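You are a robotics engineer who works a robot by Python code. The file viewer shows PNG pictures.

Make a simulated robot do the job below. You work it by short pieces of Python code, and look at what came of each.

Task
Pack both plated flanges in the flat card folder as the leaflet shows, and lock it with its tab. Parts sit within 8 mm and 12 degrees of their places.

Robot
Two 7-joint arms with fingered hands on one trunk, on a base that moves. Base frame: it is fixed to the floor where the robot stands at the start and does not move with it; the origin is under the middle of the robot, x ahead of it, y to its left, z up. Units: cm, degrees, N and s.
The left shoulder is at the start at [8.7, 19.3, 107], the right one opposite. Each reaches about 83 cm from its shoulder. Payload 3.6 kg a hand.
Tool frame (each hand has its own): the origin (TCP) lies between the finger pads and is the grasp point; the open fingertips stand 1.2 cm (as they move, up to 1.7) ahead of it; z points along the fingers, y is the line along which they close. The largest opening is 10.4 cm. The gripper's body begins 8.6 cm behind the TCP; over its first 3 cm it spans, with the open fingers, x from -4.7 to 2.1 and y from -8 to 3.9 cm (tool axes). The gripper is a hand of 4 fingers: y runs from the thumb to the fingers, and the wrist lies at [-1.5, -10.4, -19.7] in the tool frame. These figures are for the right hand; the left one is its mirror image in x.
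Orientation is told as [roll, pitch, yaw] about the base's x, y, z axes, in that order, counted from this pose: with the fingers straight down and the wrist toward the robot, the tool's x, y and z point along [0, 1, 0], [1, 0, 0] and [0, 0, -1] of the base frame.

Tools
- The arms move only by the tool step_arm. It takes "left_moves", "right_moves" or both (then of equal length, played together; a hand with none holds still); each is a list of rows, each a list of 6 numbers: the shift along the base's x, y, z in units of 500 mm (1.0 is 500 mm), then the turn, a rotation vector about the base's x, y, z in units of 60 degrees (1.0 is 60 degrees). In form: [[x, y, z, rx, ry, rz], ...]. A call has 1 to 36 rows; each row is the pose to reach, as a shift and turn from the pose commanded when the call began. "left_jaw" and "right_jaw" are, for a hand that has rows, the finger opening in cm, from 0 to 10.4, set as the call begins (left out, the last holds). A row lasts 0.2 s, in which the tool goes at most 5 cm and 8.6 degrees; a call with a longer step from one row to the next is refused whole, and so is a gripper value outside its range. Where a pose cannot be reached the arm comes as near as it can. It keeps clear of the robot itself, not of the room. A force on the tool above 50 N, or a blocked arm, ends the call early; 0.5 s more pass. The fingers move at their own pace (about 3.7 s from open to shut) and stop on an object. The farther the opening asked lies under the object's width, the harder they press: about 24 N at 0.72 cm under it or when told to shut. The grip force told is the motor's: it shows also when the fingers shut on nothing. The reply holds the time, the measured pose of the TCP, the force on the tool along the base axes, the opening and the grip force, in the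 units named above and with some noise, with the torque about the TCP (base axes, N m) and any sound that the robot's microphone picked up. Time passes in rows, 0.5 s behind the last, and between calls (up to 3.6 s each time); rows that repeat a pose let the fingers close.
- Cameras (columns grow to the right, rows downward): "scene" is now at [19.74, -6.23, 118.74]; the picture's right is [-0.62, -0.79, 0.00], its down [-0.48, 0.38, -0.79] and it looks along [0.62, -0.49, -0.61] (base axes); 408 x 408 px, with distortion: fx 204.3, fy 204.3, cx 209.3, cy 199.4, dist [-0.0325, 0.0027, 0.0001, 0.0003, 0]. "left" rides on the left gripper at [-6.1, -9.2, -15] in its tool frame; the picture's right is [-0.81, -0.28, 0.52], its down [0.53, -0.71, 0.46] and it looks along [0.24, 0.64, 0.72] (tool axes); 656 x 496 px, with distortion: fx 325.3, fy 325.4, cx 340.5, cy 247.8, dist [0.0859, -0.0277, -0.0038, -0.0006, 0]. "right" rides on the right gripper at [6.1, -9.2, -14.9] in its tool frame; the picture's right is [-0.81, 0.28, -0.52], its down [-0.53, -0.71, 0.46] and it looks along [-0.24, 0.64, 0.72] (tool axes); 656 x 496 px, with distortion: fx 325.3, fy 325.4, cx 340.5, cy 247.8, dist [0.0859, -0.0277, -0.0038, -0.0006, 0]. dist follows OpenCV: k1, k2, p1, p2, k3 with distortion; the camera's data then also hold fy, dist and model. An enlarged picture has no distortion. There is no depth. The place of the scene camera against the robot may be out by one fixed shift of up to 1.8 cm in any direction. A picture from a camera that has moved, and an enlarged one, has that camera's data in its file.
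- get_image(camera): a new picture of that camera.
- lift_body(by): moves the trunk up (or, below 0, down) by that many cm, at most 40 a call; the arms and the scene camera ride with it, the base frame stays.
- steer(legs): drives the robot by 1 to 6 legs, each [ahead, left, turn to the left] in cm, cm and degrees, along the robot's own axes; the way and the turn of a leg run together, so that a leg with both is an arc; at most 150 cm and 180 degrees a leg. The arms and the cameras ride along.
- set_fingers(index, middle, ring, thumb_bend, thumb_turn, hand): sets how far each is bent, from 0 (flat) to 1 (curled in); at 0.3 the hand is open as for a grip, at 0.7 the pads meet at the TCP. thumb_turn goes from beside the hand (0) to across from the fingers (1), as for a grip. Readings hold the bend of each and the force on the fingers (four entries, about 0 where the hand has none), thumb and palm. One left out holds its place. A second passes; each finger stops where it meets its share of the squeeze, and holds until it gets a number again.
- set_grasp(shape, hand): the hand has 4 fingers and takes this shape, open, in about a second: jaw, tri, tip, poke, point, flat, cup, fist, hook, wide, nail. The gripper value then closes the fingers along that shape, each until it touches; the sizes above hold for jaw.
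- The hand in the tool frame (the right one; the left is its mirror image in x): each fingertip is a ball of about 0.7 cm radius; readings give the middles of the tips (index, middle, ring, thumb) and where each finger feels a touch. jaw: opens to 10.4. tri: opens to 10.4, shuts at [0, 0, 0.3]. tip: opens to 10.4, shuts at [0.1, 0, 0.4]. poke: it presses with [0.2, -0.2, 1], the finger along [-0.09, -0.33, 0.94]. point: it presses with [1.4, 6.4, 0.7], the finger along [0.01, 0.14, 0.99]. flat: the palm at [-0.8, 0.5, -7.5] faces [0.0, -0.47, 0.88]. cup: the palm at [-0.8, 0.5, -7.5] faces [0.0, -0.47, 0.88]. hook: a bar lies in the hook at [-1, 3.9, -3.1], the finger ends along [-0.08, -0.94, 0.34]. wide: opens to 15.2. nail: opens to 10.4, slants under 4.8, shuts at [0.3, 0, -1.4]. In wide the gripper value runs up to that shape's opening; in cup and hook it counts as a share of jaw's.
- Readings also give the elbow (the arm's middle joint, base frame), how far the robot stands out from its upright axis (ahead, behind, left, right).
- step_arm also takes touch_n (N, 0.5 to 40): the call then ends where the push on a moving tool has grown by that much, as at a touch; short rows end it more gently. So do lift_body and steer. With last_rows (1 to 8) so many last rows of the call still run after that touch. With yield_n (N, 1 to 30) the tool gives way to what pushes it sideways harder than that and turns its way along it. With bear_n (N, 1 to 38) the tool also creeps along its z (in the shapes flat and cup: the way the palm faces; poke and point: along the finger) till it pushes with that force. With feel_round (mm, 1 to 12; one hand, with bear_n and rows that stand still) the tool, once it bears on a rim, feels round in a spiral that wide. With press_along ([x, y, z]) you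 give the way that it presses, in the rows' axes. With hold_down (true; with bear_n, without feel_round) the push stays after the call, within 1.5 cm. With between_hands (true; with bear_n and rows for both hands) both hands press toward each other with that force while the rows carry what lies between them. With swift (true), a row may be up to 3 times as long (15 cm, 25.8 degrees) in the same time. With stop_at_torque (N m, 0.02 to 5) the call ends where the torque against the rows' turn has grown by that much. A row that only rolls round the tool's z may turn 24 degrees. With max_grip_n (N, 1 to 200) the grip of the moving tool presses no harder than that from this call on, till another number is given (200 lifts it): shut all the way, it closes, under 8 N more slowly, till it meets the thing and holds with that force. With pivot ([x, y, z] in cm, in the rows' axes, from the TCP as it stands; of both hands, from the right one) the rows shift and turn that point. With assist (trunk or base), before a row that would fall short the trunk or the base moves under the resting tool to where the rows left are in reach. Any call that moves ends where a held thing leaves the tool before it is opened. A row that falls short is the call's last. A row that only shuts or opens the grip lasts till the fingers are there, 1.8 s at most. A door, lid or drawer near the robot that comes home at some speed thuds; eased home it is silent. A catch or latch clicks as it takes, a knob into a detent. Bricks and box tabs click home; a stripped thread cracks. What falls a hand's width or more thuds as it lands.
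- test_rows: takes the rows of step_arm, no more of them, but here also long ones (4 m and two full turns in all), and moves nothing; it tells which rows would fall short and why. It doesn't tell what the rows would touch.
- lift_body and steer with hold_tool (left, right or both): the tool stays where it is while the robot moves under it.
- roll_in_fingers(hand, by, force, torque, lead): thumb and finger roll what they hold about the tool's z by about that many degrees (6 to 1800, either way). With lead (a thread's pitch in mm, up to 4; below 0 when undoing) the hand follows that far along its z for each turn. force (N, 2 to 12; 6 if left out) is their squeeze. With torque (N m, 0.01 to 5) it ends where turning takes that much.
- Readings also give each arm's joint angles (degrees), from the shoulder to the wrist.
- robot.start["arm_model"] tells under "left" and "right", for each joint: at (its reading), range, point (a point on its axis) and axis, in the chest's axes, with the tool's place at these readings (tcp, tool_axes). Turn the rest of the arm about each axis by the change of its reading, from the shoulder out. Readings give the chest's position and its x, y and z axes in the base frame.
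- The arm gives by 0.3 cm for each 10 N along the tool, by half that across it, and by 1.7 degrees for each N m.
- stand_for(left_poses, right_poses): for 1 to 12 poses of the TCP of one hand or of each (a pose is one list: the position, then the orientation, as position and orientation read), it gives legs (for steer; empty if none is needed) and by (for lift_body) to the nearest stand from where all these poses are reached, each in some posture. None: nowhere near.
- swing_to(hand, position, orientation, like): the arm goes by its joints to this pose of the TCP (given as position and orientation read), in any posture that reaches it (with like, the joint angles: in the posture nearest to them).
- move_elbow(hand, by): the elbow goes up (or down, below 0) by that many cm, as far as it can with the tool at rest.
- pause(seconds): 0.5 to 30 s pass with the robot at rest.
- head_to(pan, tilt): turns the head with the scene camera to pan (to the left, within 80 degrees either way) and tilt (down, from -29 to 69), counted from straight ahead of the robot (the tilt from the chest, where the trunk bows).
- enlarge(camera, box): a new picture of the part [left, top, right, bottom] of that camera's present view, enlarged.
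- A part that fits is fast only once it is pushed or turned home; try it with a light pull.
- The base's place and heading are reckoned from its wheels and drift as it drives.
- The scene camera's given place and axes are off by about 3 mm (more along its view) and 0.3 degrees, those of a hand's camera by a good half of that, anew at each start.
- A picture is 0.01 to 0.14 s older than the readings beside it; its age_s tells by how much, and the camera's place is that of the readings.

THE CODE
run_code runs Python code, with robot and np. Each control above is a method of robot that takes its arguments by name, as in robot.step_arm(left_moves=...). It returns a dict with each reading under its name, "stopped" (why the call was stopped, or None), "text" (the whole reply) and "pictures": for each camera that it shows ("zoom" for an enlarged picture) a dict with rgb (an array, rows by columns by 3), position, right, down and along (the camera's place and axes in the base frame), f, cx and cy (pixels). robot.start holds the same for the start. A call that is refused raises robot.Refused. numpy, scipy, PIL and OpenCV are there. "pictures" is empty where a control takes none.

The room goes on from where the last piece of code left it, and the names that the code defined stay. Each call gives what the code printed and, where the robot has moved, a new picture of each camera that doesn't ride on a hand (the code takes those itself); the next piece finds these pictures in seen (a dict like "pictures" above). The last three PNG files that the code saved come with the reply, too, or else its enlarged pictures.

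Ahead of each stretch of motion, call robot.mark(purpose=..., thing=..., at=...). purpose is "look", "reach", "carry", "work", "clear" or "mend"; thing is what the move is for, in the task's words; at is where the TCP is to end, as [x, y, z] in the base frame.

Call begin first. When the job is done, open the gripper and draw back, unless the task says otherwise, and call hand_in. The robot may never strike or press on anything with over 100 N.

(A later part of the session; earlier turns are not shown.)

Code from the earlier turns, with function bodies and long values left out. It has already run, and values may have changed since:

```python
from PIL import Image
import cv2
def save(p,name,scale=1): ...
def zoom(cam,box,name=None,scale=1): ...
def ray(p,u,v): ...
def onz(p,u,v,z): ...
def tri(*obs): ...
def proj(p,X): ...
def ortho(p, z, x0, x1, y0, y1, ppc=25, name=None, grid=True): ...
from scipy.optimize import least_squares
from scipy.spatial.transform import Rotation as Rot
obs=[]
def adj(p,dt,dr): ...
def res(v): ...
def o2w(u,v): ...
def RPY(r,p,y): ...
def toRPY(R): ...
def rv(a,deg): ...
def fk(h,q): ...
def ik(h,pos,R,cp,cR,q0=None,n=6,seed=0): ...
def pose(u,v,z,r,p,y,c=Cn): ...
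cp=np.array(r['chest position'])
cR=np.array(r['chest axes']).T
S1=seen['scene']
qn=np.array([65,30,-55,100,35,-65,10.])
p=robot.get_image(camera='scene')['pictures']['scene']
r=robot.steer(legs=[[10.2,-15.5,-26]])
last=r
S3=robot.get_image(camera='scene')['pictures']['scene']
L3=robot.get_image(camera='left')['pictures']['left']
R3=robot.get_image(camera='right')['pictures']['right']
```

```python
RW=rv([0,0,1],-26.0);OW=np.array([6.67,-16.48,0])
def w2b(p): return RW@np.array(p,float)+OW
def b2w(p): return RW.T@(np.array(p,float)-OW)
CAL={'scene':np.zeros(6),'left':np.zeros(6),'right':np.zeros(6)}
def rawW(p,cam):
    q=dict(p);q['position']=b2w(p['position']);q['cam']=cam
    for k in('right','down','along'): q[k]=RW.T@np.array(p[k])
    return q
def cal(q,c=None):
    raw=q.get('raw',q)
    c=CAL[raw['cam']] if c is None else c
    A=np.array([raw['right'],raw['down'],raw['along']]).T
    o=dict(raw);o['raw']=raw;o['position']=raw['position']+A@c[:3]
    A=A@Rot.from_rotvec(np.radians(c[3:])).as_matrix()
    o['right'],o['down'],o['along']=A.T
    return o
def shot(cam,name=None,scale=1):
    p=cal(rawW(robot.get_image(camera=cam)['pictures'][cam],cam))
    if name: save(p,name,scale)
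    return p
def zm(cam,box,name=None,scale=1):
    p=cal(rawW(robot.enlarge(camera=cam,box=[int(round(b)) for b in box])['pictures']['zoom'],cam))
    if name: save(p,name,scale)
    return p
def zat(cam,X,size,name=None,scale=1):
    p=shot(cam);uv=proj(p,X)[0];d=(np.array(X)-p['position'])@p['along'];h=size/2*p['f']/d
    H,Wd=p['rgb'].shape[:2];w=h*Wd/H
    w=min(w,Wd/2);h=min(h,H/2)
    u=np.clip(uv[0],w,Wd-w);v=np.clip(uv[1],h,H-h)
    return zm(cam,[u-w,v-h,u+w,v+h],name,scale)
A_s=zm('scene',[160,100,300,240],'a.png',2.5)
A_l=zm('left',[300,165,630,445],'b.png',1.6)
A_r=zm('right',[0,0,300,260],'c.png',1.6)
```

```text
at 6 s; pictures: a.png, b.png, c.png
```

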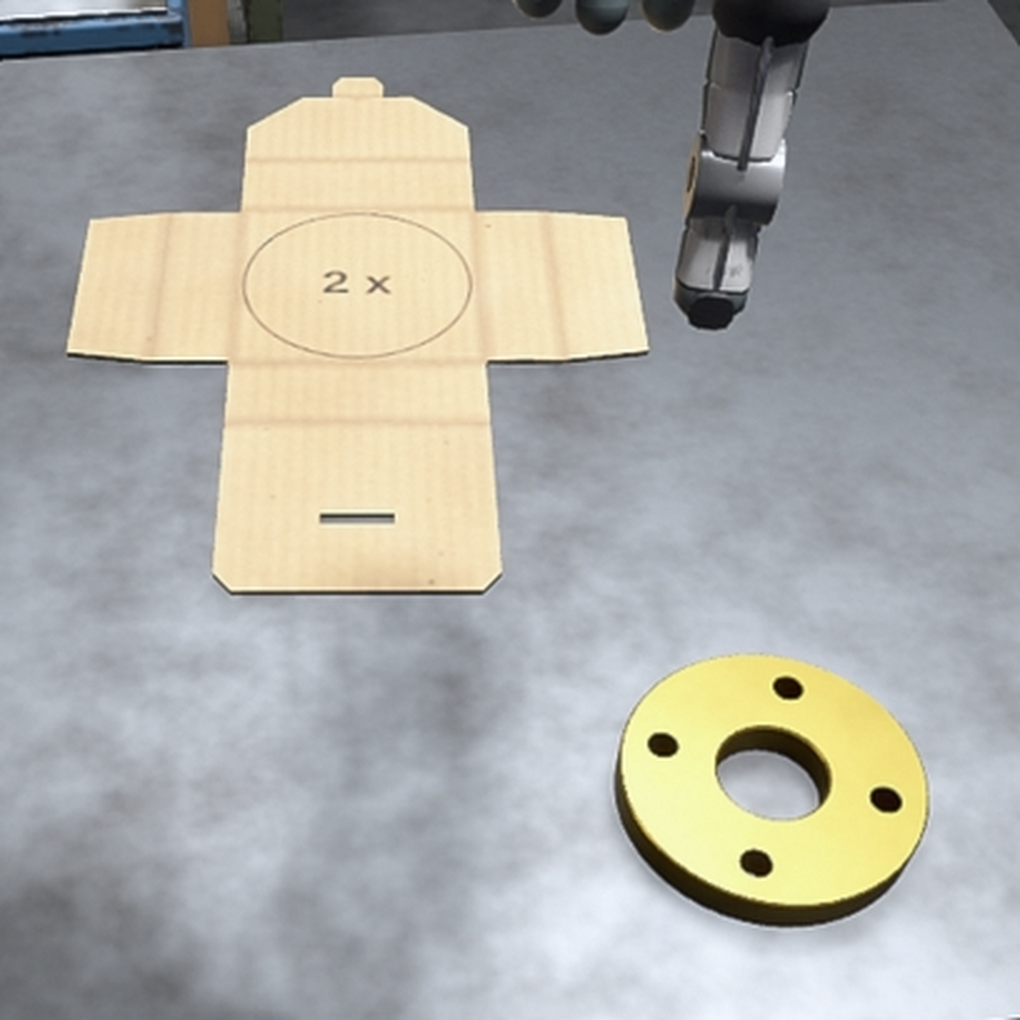

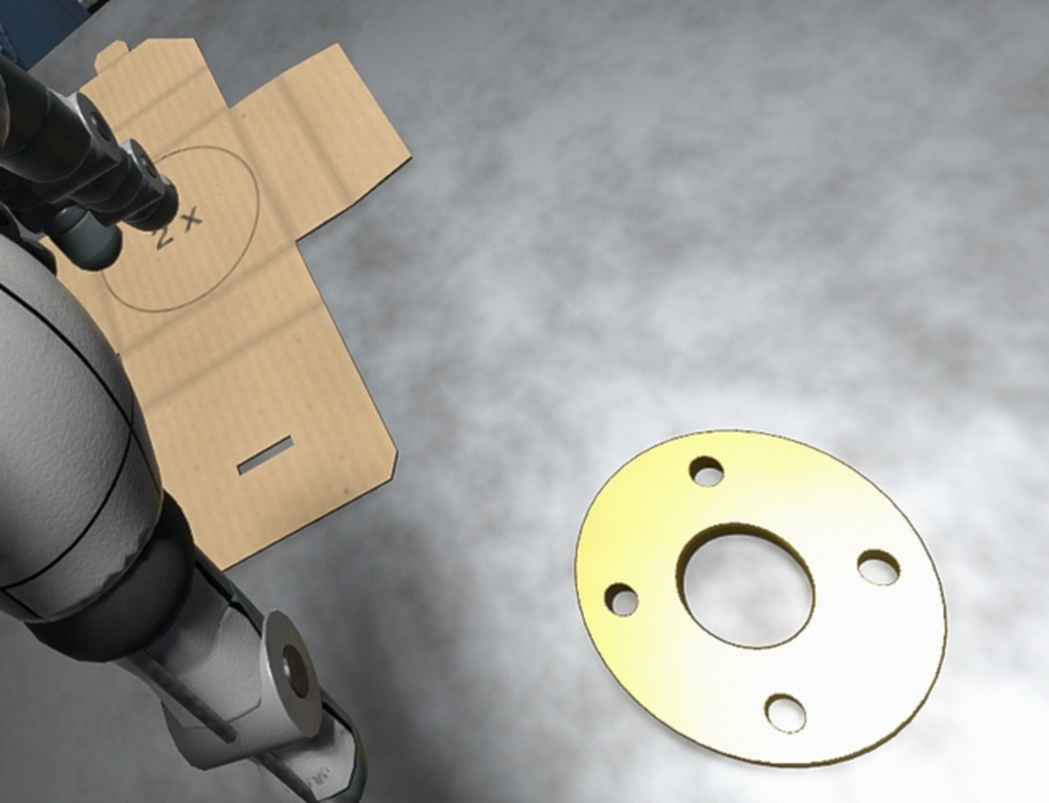

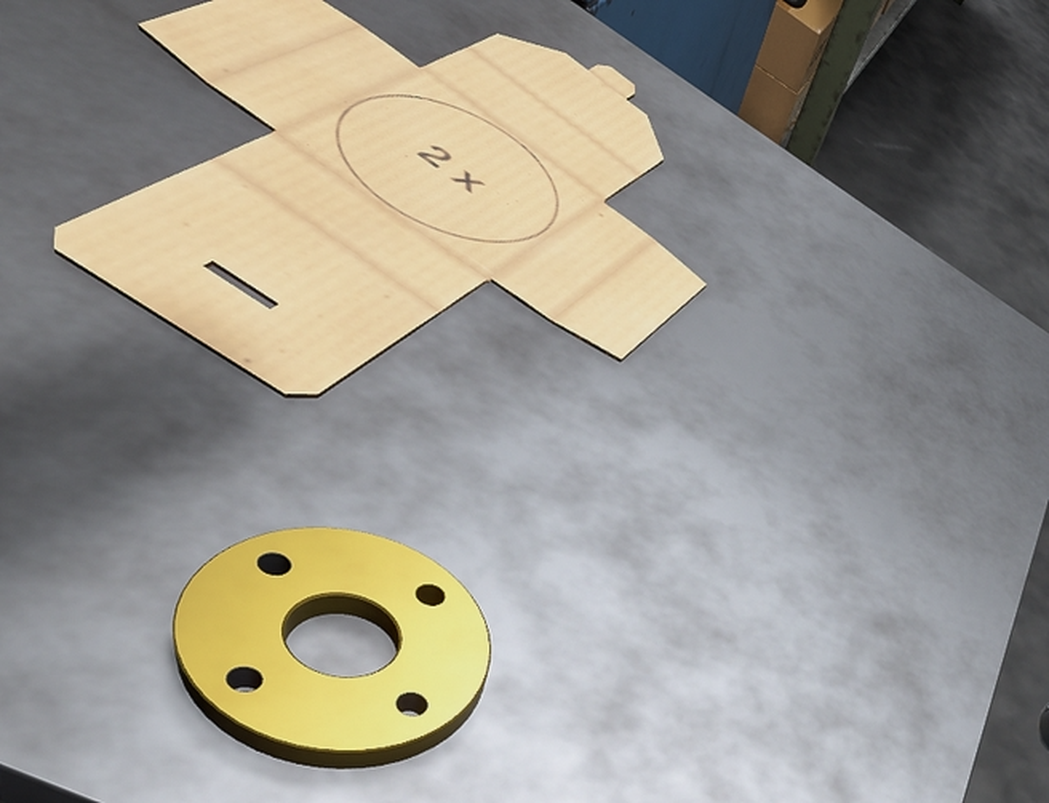

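```python
nm={'s':'scene','l':'left','r':'right'}
OBS=[(t,[(rawW(p,nm[c_]),u,w) for c_,p,u,w in ob]) for t,ob in obs]
def add(t,*items):
    OBS.append((t,[(p['raw'],(uv[0]+.5)/s-.5,(uv[1]+.5)/s-.5) for p,s,uv in items if uv is not None]))
n0=len(OBS)
for t,s_,l_,r_ in [('card',(626,218),(338,43),(706,285)),('card',(649,350),(411,157),(621,358)),('card',(486,360),(296,241),(491,279)),('card',(476,212),(231,108),(606,201)),
 ('card',(501,572),(398,452),(318,394)),('card',(483,591),(392,479),(286,393)),('card',(468,128),(194,38),(663,159)),('card',(414,98),(146,39),(648,116)),
 ('card',(320,513),(237,465),(213,261)),('card',(395,513),(290,436),(279,302)),('card',(68,352),None,(139,23)),('card',(229,360),None,(276,129)),('card',(213,572),None,(56,227)),('card',(232,591),None,(55,248)),
 ('fl',(787,687),(706,471),(430,594)),('fl',(663,744),(621,600),(274,563)),('fl',(755,862),(785,713),(244,680)),('fl',(885,799),(878,567),(411,704))]:
    add(t,(A_s,2.5,s_),(A_l,1.6,l_),(A_r,1.6,r_))
def bundle(zprior=None):
    types=sorted(set(t for t,_ in OBS))
    X0=np.array([tri(*[(cal(p),u,w) for p,u,w in ob])[0] for _,ob in OBS])
    z0=[np.mean([X[2] for X,(t,_) in zip(X0,OBS) if t==tt]) for tt in types];nt=len(types)
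    def res(v):
        cam={'scene':v[0:6],'left':v[6:12],'right':v[12:18]};zz=dict(zip(types,v[18:18+nt]));XY=v[18+nt:].reshape(-1,2)
        out=[];cache={}
        for (t,ob),xy in zip(OBS,XY):
            for p,u,w in ob:
                if id(p) not in cache: cache[id(p)]=cal(p,cam[p['cam']])
                out+=list((proj(cache[id(p)],[xy[0],xy[1],zz[t]])[0]-[u,w])/(p['f']/500))
        out+=list(v[0:3]/0.9)+list(v[3:6]/0.25)+list(v[6:18]/0.17)
        if zprior:
            for k,(m,sd) in zprior.items(): out.append((zz[k]-m)/sd)
        return np.array(out)
    s=least_squares(res,np.r_[CAL['scene'],CAL['left'],CAL['right'],z0,X0[:,:2].ravel()]);v=s.x
    sd=np.sqrt(np.diag(np.linalg.inv(s.jac.T@s.jac)))
    print('cost',s.cost,'n',len(s.fun));print(v[:18].reshape(3,6));print(dict(zip(types,v[18:18+nt].round(2))),sd[18:18+nt])
    return v,v[18+nt:].reshape(-1,2),dict(zip(types,v[18:18+nt]))
v,XY,zz=bundle()
CAL.update(scene=v[:6],left=v[6:12],right=v[12:18])
print(XY[n0:]);print('F2',XY[-4:].mean(0))
p=shot('scene')
ortho(p,zz['card']-.3,25,100,-45,55,10,'a.png',grid=5)
q=zm('scene',[72,175,132,235]);ortho(q,zz['fl'],39,55,20,36,50,'b.png',grid=1)
```

```text
cost 9.740748812247102 n 208
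[[ 0.31  0.8   0.07  0.12 -0.19  0.1 ]
 [-0.04 -0.01  0.14 -0.   -0.06  0.15]
 [ 0.03 -0.13  0.06 -0.    0.07 -0.02]]
{'card': np.float64(84.21), 'fl': np.float64(85.52)} [0.25 0.25]
[[ 80.91 -14.34]
 [ 70.67 -14.25]
 [ 70.05  -6.7 ]
 [ 81.65  -6.78]
 [ 56.76  -6.58]
 [ 55.78  -5.78]
 [ 89.2   -6.65]
 [ 92.21  -3.73]
 [ 60.2    0.97]
 [ 60.18  -2.17]
 [ 70.86  13.02]
 [ 70.17   5.4 ]
 [ 56.89   5.36]
 [ 55.86   4.53]
 [ 49.69 -16.83]
 [ 47.07 -11.79]
 [ 42.01 -14.4 ]
 [ 44.63 -19.43]]
F2 [ 45.85 -15.61]
at 6 s; pictures: a.png, b.png
```

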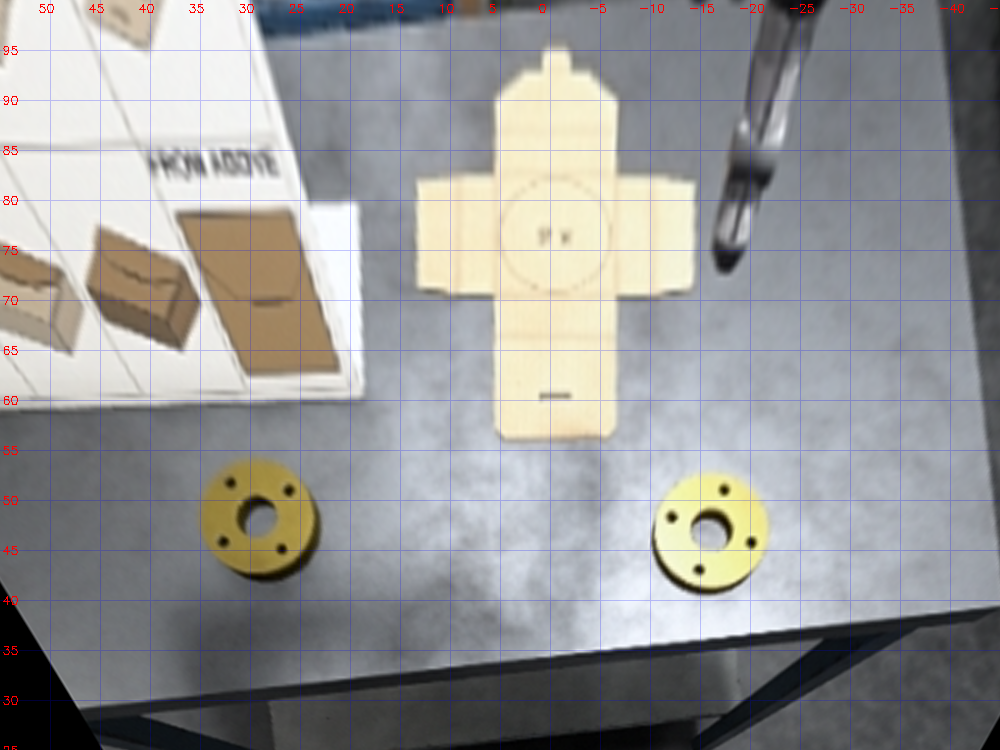

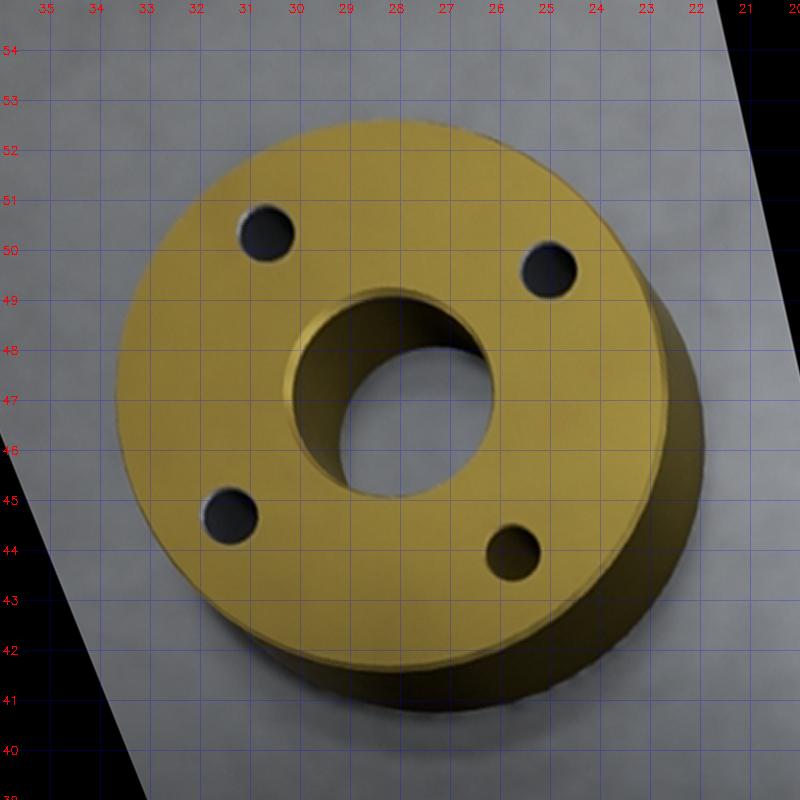

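```python
from scipy.spatial.transform import Slerp
from scipy.ndimage import gaussian_filter1d
ZT=83.92
def meas(h,r=None):
    r=r or last
    return b2w(r[h+'_position']),RW.T@RPY(*r[h+'_orientation'])
def tips(h,r=None):
    r=r or last;p,R=meas(h,r);return p+np.array(r[h+'_fingertips'])@R.T
def force(h,r=None): return RW.T@np.array((r or last)[h+'_contact_force'])
CMD={h:meas(h) for h in('left','right')}
KNOWN=('time','left_','right_','trunk travel','robot x','stands out','chest','head pan')
STD=['position','orientation','contact_force','wrist_torque','width','grip_force','shape','bend','finger forces','fingertips','joint angles','elbow']
def show(hs=('left','right'),r=None,full=False):
    r=r or last
    if isinstance(hs,str): hs=[hs]
    print('t',r['time'],'stopped:',r['stopped'])
    for ln in r['text'].split('\n'):
        k=ln.split(':')[0]
        if not ln.startswith(KNOWN) or (ln.startswith(('left_','right_')) and k.split('_',1)[1] not in STD): print('  >',ln)
    for h in hs:
        p,R=meas(h,r)
        print(' ',h,p,toRPY(R).round(1),'F',force(h,r).round(1),'w',r[h+'_width'],'grip',r[h+'_grip_force'],'ff',r[h+'_finger forces'])
        t=tips(h,r);print('    idx',t[0],'mid',t[1],'ring',t[2],'thumb',t[3])
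        if full: print('    q',r[h+'_joint angles'],'elbow',b2w(r[h+'_elbow']),r[h+'_shape'],r[h+'_bend'],r[h+'_fingertips'])
def mark(purpose,thing,at): robot.mark(purpose=purpose,thing=thing,at=[float(a) for a in w2b(at)])
def dense(h,wps,rnd=2.0,start=None):
    p0,R0=start or CMD[h];P=[np.array(p0,float)];Rs=[R0]
    for w in wps:
        P.append(np.array(w[0],float));R=w[1] if len(w)>1 else None
        Rs.append(Rs[-1] if R is None else (np.array(R) if np.ndim(R)==2 else RPY(*R)))
    L=[0]
    for i in range(1,len(P)):
        L.append(L[-1]+max(np.linalg.norm(P[i]-P[i-1]),np.degrees(Rot.from_matrix(Rs[i]@Rs[i-1].T).magnitude())*0.5,1e-3))
    s=np.linspace(0,L[-1],600)
    PP=np.stack([np.interp(s,L,np.array(P)[:,k]) for k in range(3)],1)
    RV=(Slerp(L,Rot.from_matrix(np.array(Rs)))(np.clip(s,0,L[-1]))*Rot.from_matrix(R0).inv()).as_rotvec()
    X=np.c_[PP,RV]
    if rnd>0 and len(P)>2:
        sg=min(rnd/(L[-1]/599),140);n=599
        E=np.r_[2*X[0]-X[n:0:-1],X,2*X[-1]-X[-2::-1]]
        X=gaussian_filter1d(E,sg,axis=0)[n:n+600]
    return X,R0
def plan(paths,v=4.0,w=7.5,rnd=2.0,ease=True):
    D={h:dense(h,wps,rnd) for h,wps in paths.items()};T={}
    for h,(X,R0) in D.items():
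        d=np.maximum(np.linalg.norm(np.diff(X[:,:3],axis=0),axis=1)/v,np.degrees(np.linalg.norm(np.diff(X[:,3:],axis=0),axis=1))/w)+1e-9
        T[h]=np.r_[0,np.cumsum(d)]
    tot=max(t[-1] for t in T.values());n=max(1,int(np.ceil(tot-1e-3)))
    while True:
        k=np.arange(n);sp=np.minimum(1,np.minimum((k+1)/2.5,(n-k)/3.0)) if ease else np.ones(n)
        if sp.sum()>=tot-1e-3: break
        n+=1
    fr=np.cumsum(sp)/sp.sum();out={}
    for h,(X,R0) in D.items():
        Y=np.stack([np.interp(fr*T[h][-1],T[h],X[:,k]) for k in range(6)],1)
        out[h]=[(y[:3],Rot.from_rotvec(y[3:]).as_matrix()@R0) for y in Y]
    return out
def torows(h,poses):
    p0,R0=CMD[h]
    return [[float(a) for a in np.r_[RW@(p-p0)/50,RW@np.degrees(Rot.from_matrix(R@R0.T).as_rotvec())/60]] for p,R in poses]
LOG=[]
def play(poses,hold=0,quiet=False,**kw):
    global last
    poses={h:list(ps)+[ps[-1]]*hold for h,ps in poses.items()}
    n=max(len(ps) for ps in poses.values())
    poses={h:ps+[ps[-1]]*(n-len(ps)) for h,ps in poses.items()}
    r=robot.step_arm(**{h+'_moves':torows(h,ps) for h,ps in poses.items()},**kw);last=r;LOG.append(r)
    for h,ps in poses.items():
        p,R=meas(h)
        if r['stopped'] or 'bear_n' in kw or 'yield_n' in kw or np.linalg.norm(p-ps[-1][0])>1.0:
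            Ft=R.T@force(h);CMD[h]=(p-R@(Ft*[.015,.015,.03]),ps[-1][1] if np.degrees(Rot.from_matrix(R@ps[-1][1].T).magnitude())<1.5 else R)
        else: CMD[h]=ps[-1]
    if not quiet: show(list(poses))
    return r
def go(left=None,right=None,v=4.0,w=7.5,rnd=2.0,ease=True,**kw):
    return play(plan({h:p for h,p in(('left',left),('right',right)) if p is not None},v,w,rnd,ease),**kw)
def test(left=None,right=None,v=4.0,w=7.5,rnd=2.0):
    ps=plan({h:p for h,p in(('left',left),('right',right)) if p is not None},v,w,rnd)
    print(len(list(ps.values())[0]),robot.test_rows(**{h+'_moves':torows(h,p) for h,p in ps.items()})['text'].split('\n')[0:3])
def shape(h,s):
    global last
    last=robot.set_grasp(shape=s,hand=h);LOG.append(last)
F2=np.array([45.85,-15.61]);F1=np.array([47.13,28.2])
Rr=RPY(0,0,45);gR=np.r_[F2,0]+Rr@[0.5,0,0]
Lp=[([62,-2,98],[0,0,-22]),([68,-0.7,88],[0,0,-30])]
Rp=[(gR+[-2,-3,99],[0,0,40]),(gR+[0,0,90],Rr)]
test(left=Lp,right=Rp)
```

```text
12 ['every row is in reach', 'left fingertips at the last pose, as now bent (base frame): [[70.2, -52.0, 87.8], [71.7, -51.1, 87.7], [73.2, -50.3, 88.1], [64.2, -42.0, 87.9]]', 'right fingertips at the last pose, as now bent (base frame): [[46.1, -47.7, 89.7], [46.8, -49.2, 89.6], [47.3, -50.8, 90.0], [35.3, -52.0, 89.8]]']
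at 6 s; pictures: scene
```

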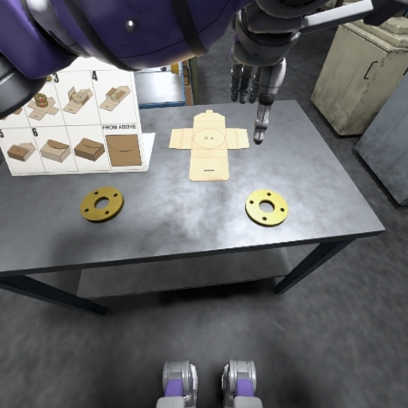

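```python
mark('reach','plated flange (right hand) and card folder (left hand)',gR+[0,0,85])
shape('right','wide');show('right',full=True)
go(left=Lp,right=Rp,right_jaw=13.0,quiet=True);show(full=True)
B_r=shot('right','a.png',1.5);B_l=shot('left','b.png',1.5)
B_s=zm('scene',[150,100,310,260],'c.png',2.2)
```

```text
t 7.4 stopped: None
  right [ 30.83 -37.23 114.87] [-0.1  0.   0.1] F [ 0.2 -0.2 -0.4] w 15.04 grip 0.1 ff [0.0, 0.0, 0.0, 0.0, 0.0, 0.1]
    idx [ 38.88 -36.64 116.27] mid [ 38.81 -38.28 115.99] ring [ 38.79 -40.03 116.23] thumb [ 22.58 -37.18 116.25]
    q [20.2, 68.8, 57.7, 136.6, 89.1, -111.0, 30.0] elbow [  6.82 -49.4  111.69] wide [0.15, 0.18, 0.16, 0.0, 1.0] [[0.58, 8.05, -1.4], [-1.06, 7.98, -1.12], [-2.81, 7.95, -1.36], [0.06, -8.25, -1.38]]
t 10.3 stopped: None
  > left joints allow a turn about the tool's z of: [20.0, -70.0]
  > right joints allow a turn about the tool's z of: [100.0, -10.0]
  left [68.01 -0.63 88.07] [ -0.1  -0.1 -30.1] F [0.8 0.4 0.3] w 10.38 grip 0.1 ff [0.1, 0.1, 0.0, 0.0, 0.0, 0.1]
    idx [72.68 -4.12 87.76] mid [73.66 -2.58 87.75] ring [74.54 -1.25 88.05] thumb [62.92  2.34 87.84]
    q [97.8, 10.9, -81.1, 50.7, 65.9, -47.1, 12.8] elbow [ 35.94  21.64 112.07] jaw [0.3, 0.3, 0.3, 0.3, 0.97] [[-0.68, 5.79, 0.32], [1.15, 5.87, 0.33], [2.74, 5.96, 0.03], [0.02, -5.89, 0.22]]
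  right [ 45.4  -15.35  90.01] [ 0.3  0.2 44.7] F [ 1.   0.2 -0.1] w 12.98 grip 0.0 ff [0.0, 0.1, 0.1, 0.1, 0.1, 0.0]
    idx [50.08 -9.85 90.49] mid [ 51.29 -11.06  90.36] ring [ 52.56 -12.24  90.7 ] thumb [ 40.36 -20.43  90.61]
    q [-41.0, 128.7, 37.2, 120.2, 55.9, -21.1, 43.9] elbow [ 26.02 -42.58 126.9 ] wide [0.23, 0.23, 0.21, 0.0, 1.0] [[0.62, 7.2, -0.5], [-1.09, 7.21, -0.38], [-2.82, 7.28, -0.73], [-0.06, -7.15, -0.58]]
at 10 s; pictures: scene, a.png, b.png, c.png
```

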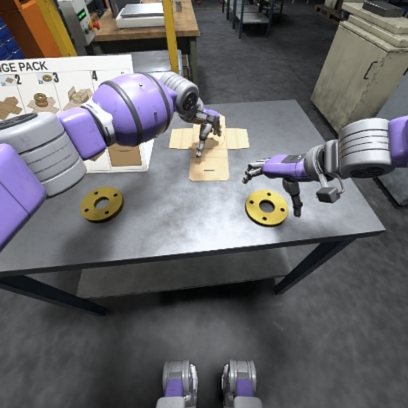

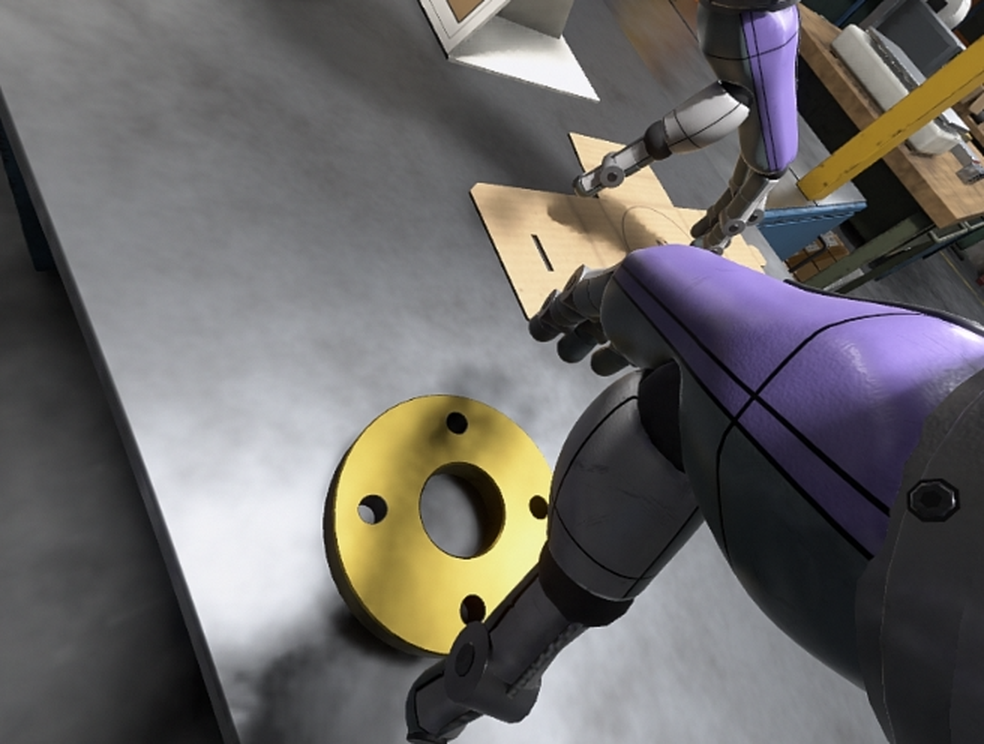

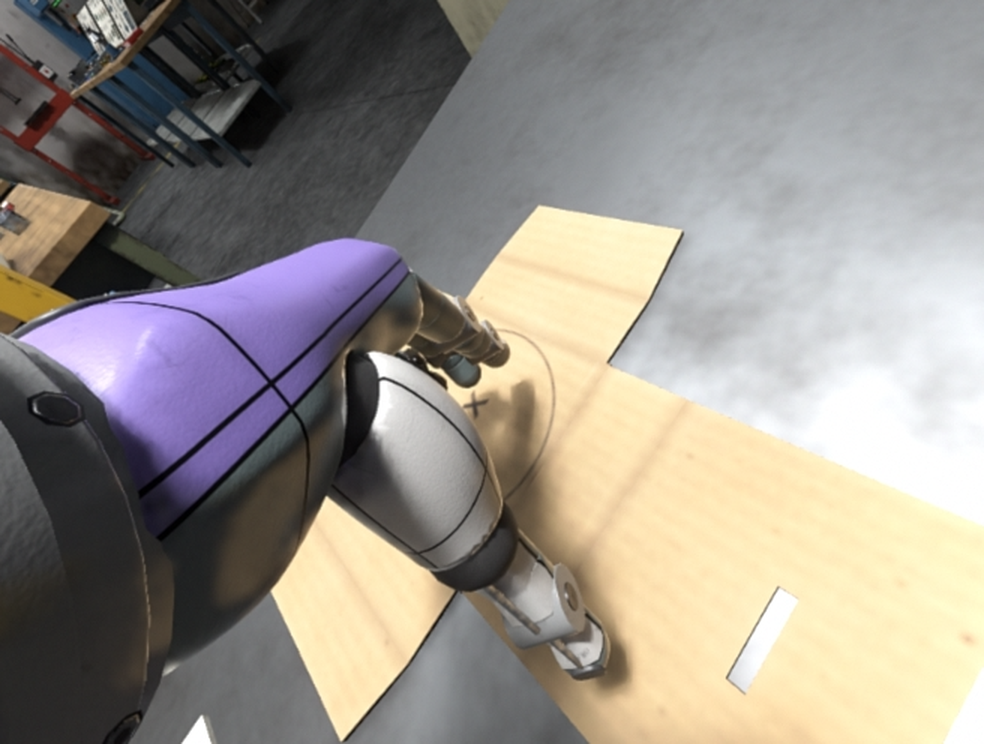

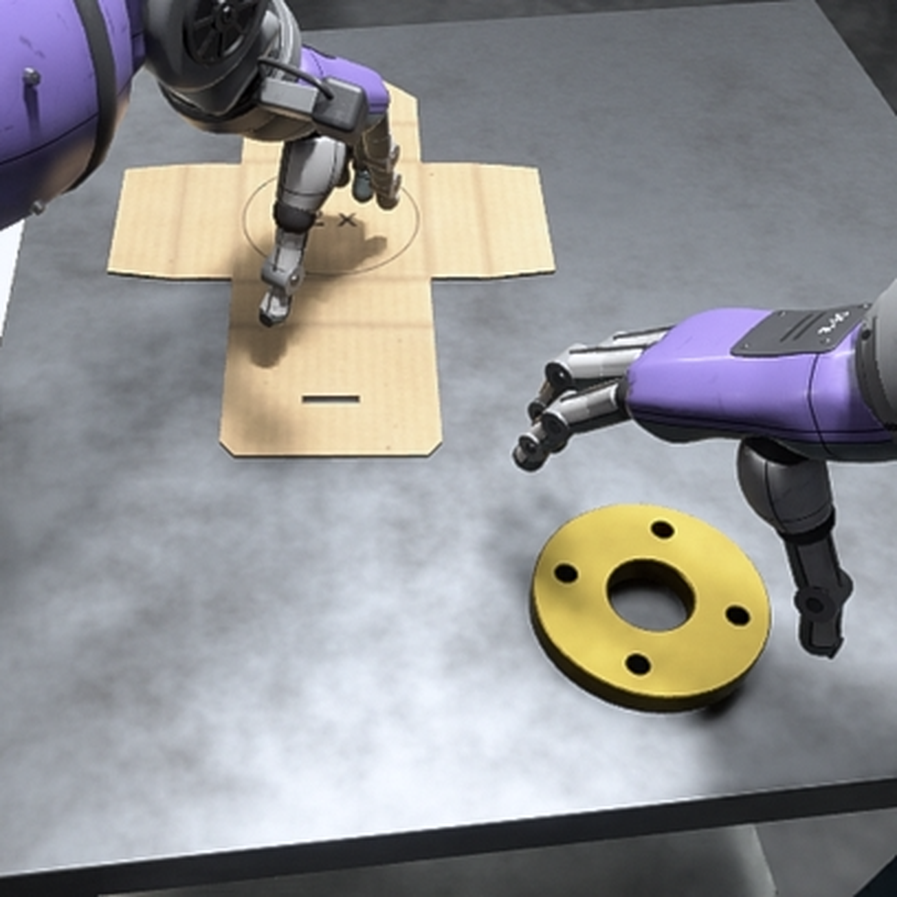

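```python
def chest():
    return b2w(last['chest position']),RW.T@np.array(last['chest axes']).T
cp,cR=chest();print(cp)
q0=np.array(last['right_joint angles'])
o=ik('right',gR+[0,0,90],Rr,cp,cR,qn,n=1)[0];print(o)
for f in np.linspace(0,1,9):
    p,R,Pp=fk('right',q0+(o[2]-q0)*f);p=cR@p+cp;R=cR@R
    print(p,toRPY(R),(p+np.array(last['right_fingertips'])@R.T)[:,2].min().round(1),cR@Pp[3]+cp)
for pos,yaw in (([51,-2,85],17),([51,-2,85],45),([51,-2,85],90),([65,-2,85],0),([51,-12,85],90),([36,-2,85],20)):
    print(pos,yaw,ik('right',pos,RPY(0,0,yaw),cp,cR,q0,n=1)[0][:3])
for uv in [(457,423),(372,509)]: print(onz(B_r,uv[0]/1.5,uv[1]/1.5,85.52))
for uv in [(538,206),(683,229),(609,361),(779,587),(727,676)]: print(onz(B_l,uv[0]/1.5,uv[1]/1.5,84.21))
```

```text
[  4.16  -0.39 121.29]
(np.float64(0.0006250897981469799), np.float64(24.078714098990275), array([ 57.73,  53.35, -41.18, 119.92,  59.55, -65.81,   4.65]), array([ 18.72, -43.56, 104.71]))
[ 45.34 -15.2   90.01] [ 0.24  0.15 44.72] 90.4 [ 25.94 -42.92 126.89]
[ 47.32 -25.2   92.17] [-7.98  1.34 34.93] 92.4 [ 20.68 -46.23 128.15]
[ 46.81 -32.81  93.41] [-12.03   1.56  26.13] 93.6 [ 15.54 -48.71 127.24]
[ 45.13 -37.19  93.07] [-12.29   1.72  19.65] 93.2 [ 11.37 -50.27 124.37]
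[ 43.64 -38.01  91.43] [-9.72  2.17 16.6 ] 91.5 [  8.84 -50.86 120.07]
[ 43.13 -35.44  89.44] [-5.63  2.61 17.72] 89.5 [  8.4  -50.44 115.12]
[ 43.68 -30.14  88.15] [-1.58  2.41 23.17] 88.3 [ 10.11 -49.04 110.39]
[ 44.73 -23.04  88.3 ] [ 0.79  1.31 32.52] 88.5 [ 13.74 -46.71 106.7 ]
[ 45.5  -15.26  90.  ] [ 0.  0. 45.] 90.4 [ 18.72 -43.56 104.71]
[51, -2, 85] 17 (np.float64(2.952313286111341), np.float64(1.1368683772161603e-13), array([-66.  , 147.  ,  62.57, 110.17,  36.39, -50.99,  86.16]))
[51, -2, 85] 45 (np.float64(0.9606243302197641), np.float64(1.4210854715202004e-14), array([-66.  , 147.  ,  61.99, 102.53,  51.67, -31.47,  48.59]))
[51, -2, 85] 90 (np.float64(2.946637649586551), np.float64(1.4210854715202004e-14), array([-66.  , 147.  ,  63.52,  89.2 , 124.07, -33.43, -57.24]))
[65, -2, 85] 0 (np.float64(9.708944423195259), np.float64(1.4210854715202004e-14), array([-66.  , 147.  ,  66.82,  93.05,  44.6 , -46.08,  84.72]))
[51, -12, 85] 90 (np.float64(0.0002157633275248279), np.float64(2.2793386933925888), array([-59.81, 144.72,  49.8 ,  81.75, -31.1 ,  38.01,  96.95]))
[36, -2, 85] 20 (np.float64(2.2227443983265562), np.float64(1.4210854715202004e-14), array([-66.  , 147.  ,  54.52, 135.63,  22.2 , -68.35, 104.29]))
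[ 47.12 -11.87  85.52]
[ 42.03 -14.47  85.52]
[ 80.97 -14.5   84.21]
[ 70.63 -14.57  84.21]
[69.91 -6.98 84.21]
[60.01 -2.36 84.21]
[60.05  0.76 84.21]
at 10 s; pictures: none, as the robot has not moved
```

```python
def swing(h,pos,R,like=None):
    global last
    R=np.array(R) if np.ndim(R)==2 else RPY(*R)
    kw={} if like is None else {'like':[float(a) for a in like]}
    last=robot.swing_to(hand=h,position=[float(a) for a in w2b(pos)],orientation=[float(a) for a in toRPY(RW@R)],**kw);LOG.append(last)
    CMD[h]=(np.array(pos,float),R) if np.linalg.norm(meas(h)[0]-pos)<0.4 else meas(h)
    show(h,full=True)
mark('reach','plated flange',gR+[0,0,85])
try: swing('right',gR+[0,0,90],Rr,o[2])
except robot.Refused as e: print('refused',e)
```

```text
t 13.7 stopped: None
  right [ 45.44 -15.28  90.04] [-0.1  0.1 45.2] F [-0.   0.1 -0.5] w 12.98 grip 0.0 ff [0.0, 0.0, 0.0, 0.1, 0.0, 0.0]
    idx [50.07 -9.73 90.53] mid [ 51.29 -10.93  90.41] ring [ 52.57 -12.1   90.76] thumb [ 40.44 -20.39  90.63]
    q [57.0, 52.9, -40.4, 120.0, 59.3, -66.3, 4.1] elbow [ 18.77 -43.69 104.42] wide [0.23, 0.23, 0.21, 0.0, 1.0] [[0.62, 7.2, -0.5], [-1.09, 7.21, -0.38], [-2.82, 7.28, -0.73], [-0.06, -7.15, -0.58]]
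at 14 s; pictures: scene
```

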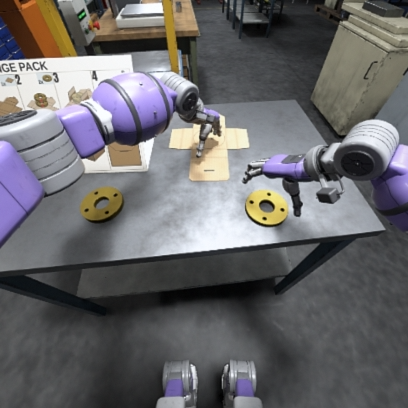

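```python
mark('reach','card folder',[68,-0.7,85.2])
go(left=[([68,-0.7,85.9],)],right=[(gR+[0,0,85.2],)],v=1.6,quiet=True);show()
go(left=[([68,-0.7,84.6],)],v=0.15,ease=False,touch_n=2.5)
```

```text
t 15.2 stopped: None
  > left joints allow a turn about the tool's z of: [20.0, -60.0]
  > right joints allow a turn about the tool's z of: [90.0, -190.0]
  left [67.94 -0.67 86.05] [  0.   -0.1 -30.1] F [1.3 0.2 0.3] w 10.38 grip 0.1 ff [0.0, 0.0, 0.1, 0.0, 0.0, 0.0]
    idx [72.61 -4.17 85.74] mid [73.6  -2.62 85.73] ring [74.47 -1.29 86.03] thumb [62.86  2.3  85.82]
  right [ 45.43 -15.38  85.31] [-0.1  0.  45.1] F [ 0.3 -0.5  0.7] w 12.98 grip 0.0 ff [0.0, 0.0, 0.0, 0.0, 0.0, 0.0]
    idx [50.07 -9.84 85.81] mid [ 51.29 -11.04  85.69] ring [ 52.57 -12.21  86.04] thumb [ 40.43 -20.49  85.89]
t 17.0 stopped: stopped in row 7 (left hand): the force on the tool changed by as much as was asked; the commanded pose now lies on the row's line, as far along as the tool got
  > left_touch: [-, [0.86, 6.17, 1.1], -, -]
  > left joints allow a turn about the tool's z of: [10.0, -60.0]
  > stopped in row 7 (left hand): the force on the tool changed by as much as was asked; the commanded pose now lies on the row's line, as far along as the tool got
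  left [67.94 -0.65 85.49] [  0.   -0.3 -30. ] F [-0.4  0.5  0.8] w 10.38 grip 0.1 ff [0.0, 0.9, 0.0, 0.0, 0.0, 0.0]
    idx [72.62 -4.14 85.2 ] mid [73.6  -2.59 85.19] ring [74.47 -1.26 85.49] thumb [62.85  2.31 85.24]
at 17 s; pictures: scene
```

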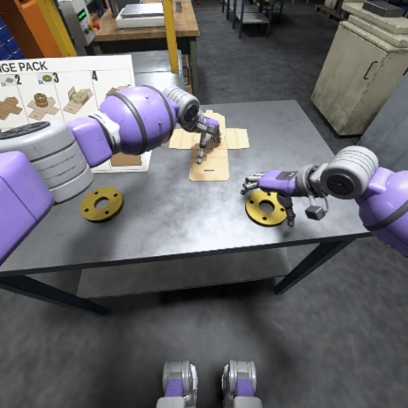

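```python
ZT=84.1
mark('reach','plated flange',gR+[0,0,85.1])
go(right=[(gR+[0,0,85.08],)],right_jaw=9.8,hold=5,quiet=True);show('right',full=True)
a=shot('right','a.png',1.5)
```

```text
t 18.4 stopped: None
  > left_mean force: [0.07, 0.22, 0.87]
  > left_touch: [-, [0.93, 6.18, 1.18], -, -]
  > right_mean force: [0.01, 0.79, 2.51]
  > right_touch: [[0.62, 5.44, -0.27], [-0.98, 5.4, 0.32], [-2.62, 4.96, -0.03], [-0.03, -5.46, -0.18]]
  > right joints allow a turn about the tool's z of: [90.0, -190.0]
  right [ 45.46 -15.4   85.33] [-0.1  0.1 45.1] F [-0.6  0.7  4.5] w 10.55 grip 24.7 ff [15.7, 5.9, 2.8, 0.1, 24.4, 0.0]
    idx [ 49.29 -10.79  85.13] mid [ 50.38 -11.94  85.03] ring [ 51.31 -13.48  85.26] thumb [ 41.09 -19.72  85.29]
    q [52.6, 51.4, -42.4, 115.5, 55.5, -60.4, 1.2] elbow [ 17.87 -42.91 102.99] wide [0.3, 0.3, 0.34, 0.3, 0.97] [[0.54, 5.97, 0.19], [-1.04, 5.92, 0.29], [-2.79, 5.49, 0.07], [0.05, -6.15, 0.05]]
at 18 s; pictures: scene, a.png
```

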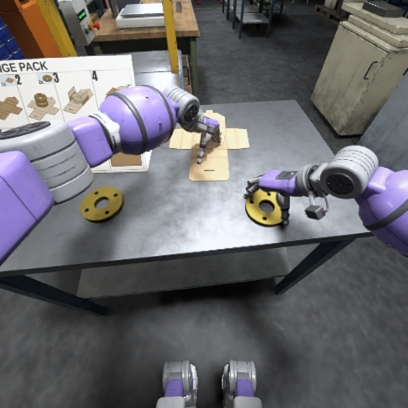

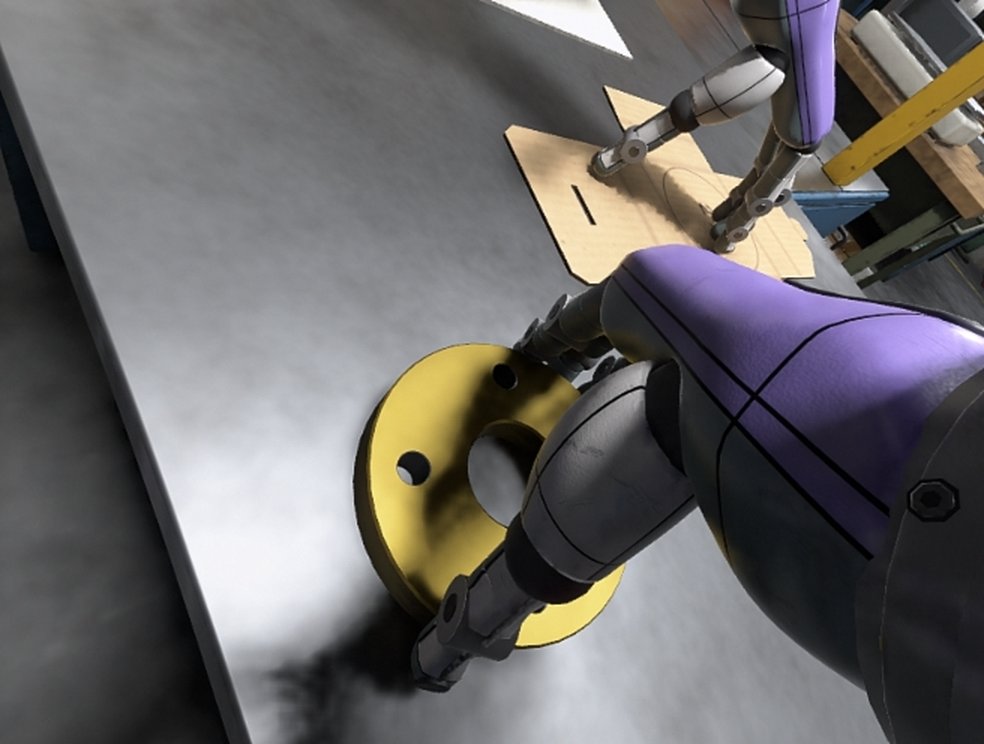

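```python
mark('carry','plated flange',gR+[0,0,88.5])
go(right=[(gR+[0,0,88.6],)],v=1.0,hold=2,quiet=True);show('right',full=True)
G_r=shot('right');G_rz=zm('right',[215,215,455,450],'a.png',1.5)
G_lz=zat('left',np.r_[F2,88],20,'b.png',1.5)
G_sz=zat('scene',np.r_[F2,88],18,'c.png',2)
```

```text
t 19.7 stopped: stopped in row 6 (right hand): the held thing left the tool; the commanded pose is now the measured one
  > left_touch: [-, [0.98, 6.25, 1.16], -, -]
  > right joints allow a turn about the tool's z of: [80.0, -190.0]
  > stopped in row 6 (right hand): the held thing left the tool; the commanded pose is now the measured one
  right [ 45.54 -15.33  88.42] [-0.1  0.  45.1] F [0.3 0.5 0.1] w 7.51 grip 0.0 ff [0.0, 0.0, 0.0, 0.0, 0.0, 0.1]
    idx [ 48.09 -11.89  88.03] mid [ 49.4  -13.01  88.11] ring [ 50.65 -14.    88.36] thumb [ 42.49 -18.33  88.03]
    q [55.2, 52.5, -40.8, 118.6, 57.9, -64.3, 3.1] elbow [ 18.33 -43.29 104.07] wide [0.42, 0.42, 0.42, 0.41, 0.99] [[0.62, 4.24, 0.39], [-1.1, 4.37, 0.31], [-2.68, 4.55, 0.06], [0.04, -4.28, 0.39]]
at 20 s; pictures: scene, a.png, b.png, c.png
```

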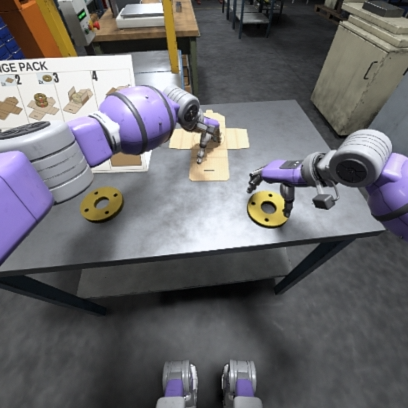

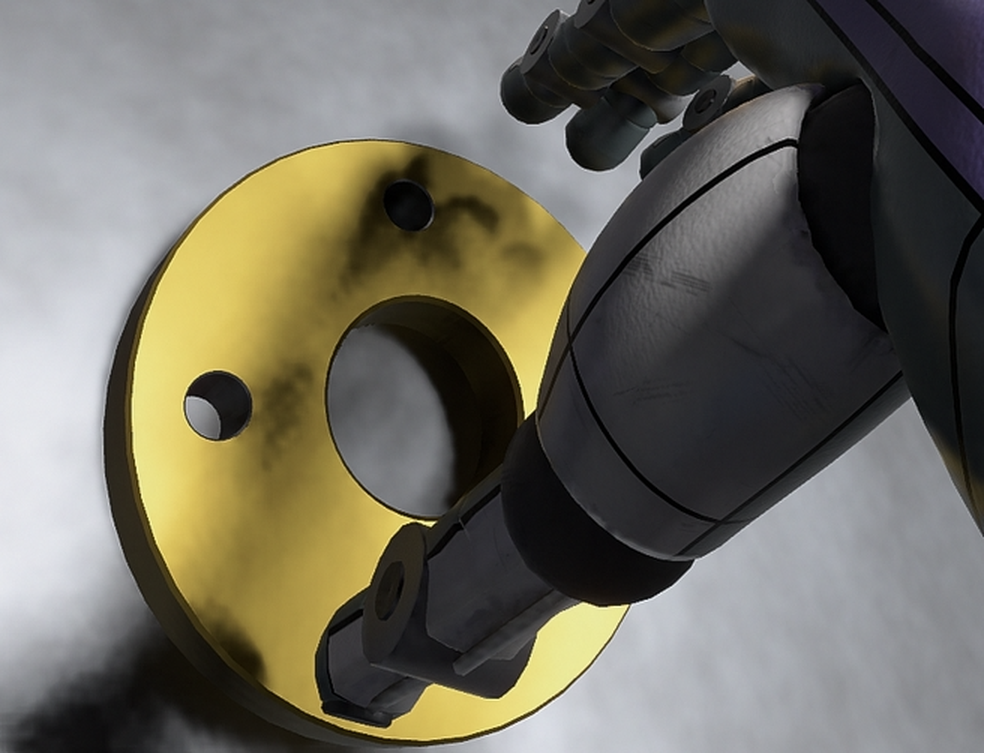

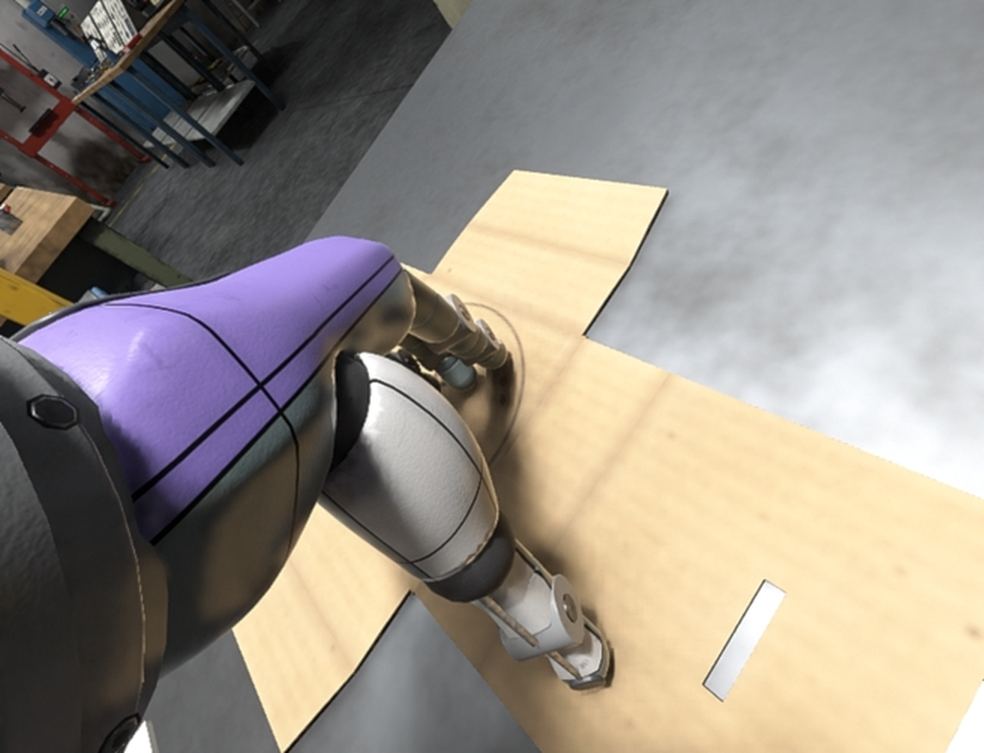

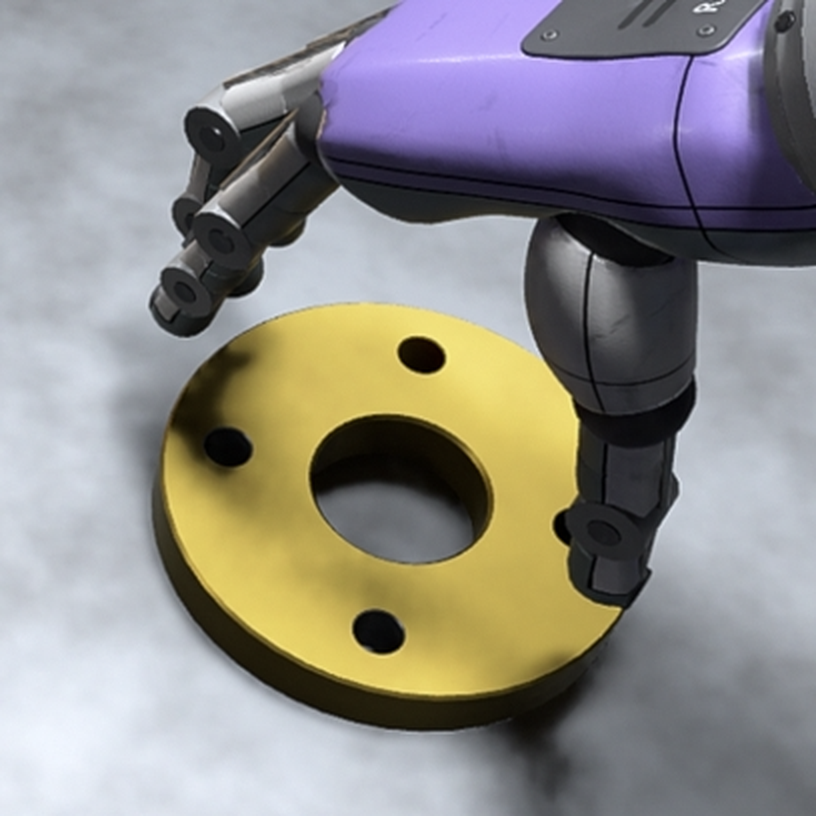

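```python
for uv in [(421,354),(228,446),(379,630)]: print(onz(G_sz,uv[0]/2,uv[1]/2,85.7))
for uv in [(409,205),(218,405)]: print(onz(G_rz,uv[0]/1.5,uv[1]/1.5,85.7))
for uv in [(505,376),(413,467)]: print('gripped',onz(a,uv[0]/1.5,uv[1]/1.5,85.7))
def planeview(p,O,ex,ey,xr,yr,ppc=50,name=None,grid=1):
    xs=np.arange(xr[0],xr[1],1/ppc);ys=np.arange(yr[0],yr[1],1/ppc)
    XX,YY=np.meshgrid(xs,ys)
    uv=proj(p,np.array(O)+XX.ravel()[:,None]*np.array(ex)+YY.ravel()[:,None]*np.array(ey)).astype(np.float32)
    im=np.ascontiguousarray(cv2.remap(p['rgb'],uv[:,0].reshape(XX.shape),uv[:,1].reshape(XX.shape),cv2.INTER_CUBIC))
    ov=im.copy()
    for x in np.arange(np.ceil(xr[0]),xr[1],grid): cv2.line(ov,(int(round((x-xr[0])*ppc)),0),(int(round((x-xr[0])*ppc)),im.shape[0]),(0,0,255),1)
    for y in np.arange(np.ceil(yr[0]),yr[1],grid): cv2.line(ov,(0,int(round((y-yr[0])*ppc))),(im.shape[1],int(round((y-yr[0])*ppc))),(0,0,255),1)
    im=cv2.addWeighted(im,.8,ov,.2,0)
    for x in np.arange(np.ceil(xr[0]),xr[1],grid): cv2.putText(im,'%g'%x,(int((x-xr[0])*ppc)-6,12),0,.4,(255,0,0),1)
    for y in np.arange(np.ceil(yr[0]),yr[1],grid): cv2.putText(im,'%g'%y,(2,int((y-yr[0])*ppc)+4),0,.4,(255,0,0),1)
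    if name: Image.fromarray(im).save(name)
    return im
pL,RL=meas('left');z_=zat('right',pL+[0,0,5],22)
planeview(z_,pL+RL@[-.6,0,0],RL[:,1],RL[:,2],(-10,10),(-14,3),45,'a.png')
pR,RR=meas('right');z_=zat('scene',pR+[0,0,5],24)
planeview(z_,pR+RR@[.6,0,0],RR[:,1],RR[:,2],(-10,10),(-14,3),45,'b.png')
pg,Rg=meas('right',LOG[-2])
planeview(a,pg+Rg@[.6,0,0],Rg[:,1],Rg[:,2],(-10,10),(-14,3),45,'c.png')
```

```text
[ 49.16 -17.17  85.7 ]
[ 46.49 -12.19  85.7 ]
[ 41.52 -14.87  85.7 ]
[ 46.51 -12.3   85.7 ]
[ 41.52 -14.97  85.7 ]
gripped [ 46.99 -11.93  85.7 ]
gripped [ 41.9  -14.52  85.7 ]
at 20 s; pictures: a.png, b.png, c.png
```

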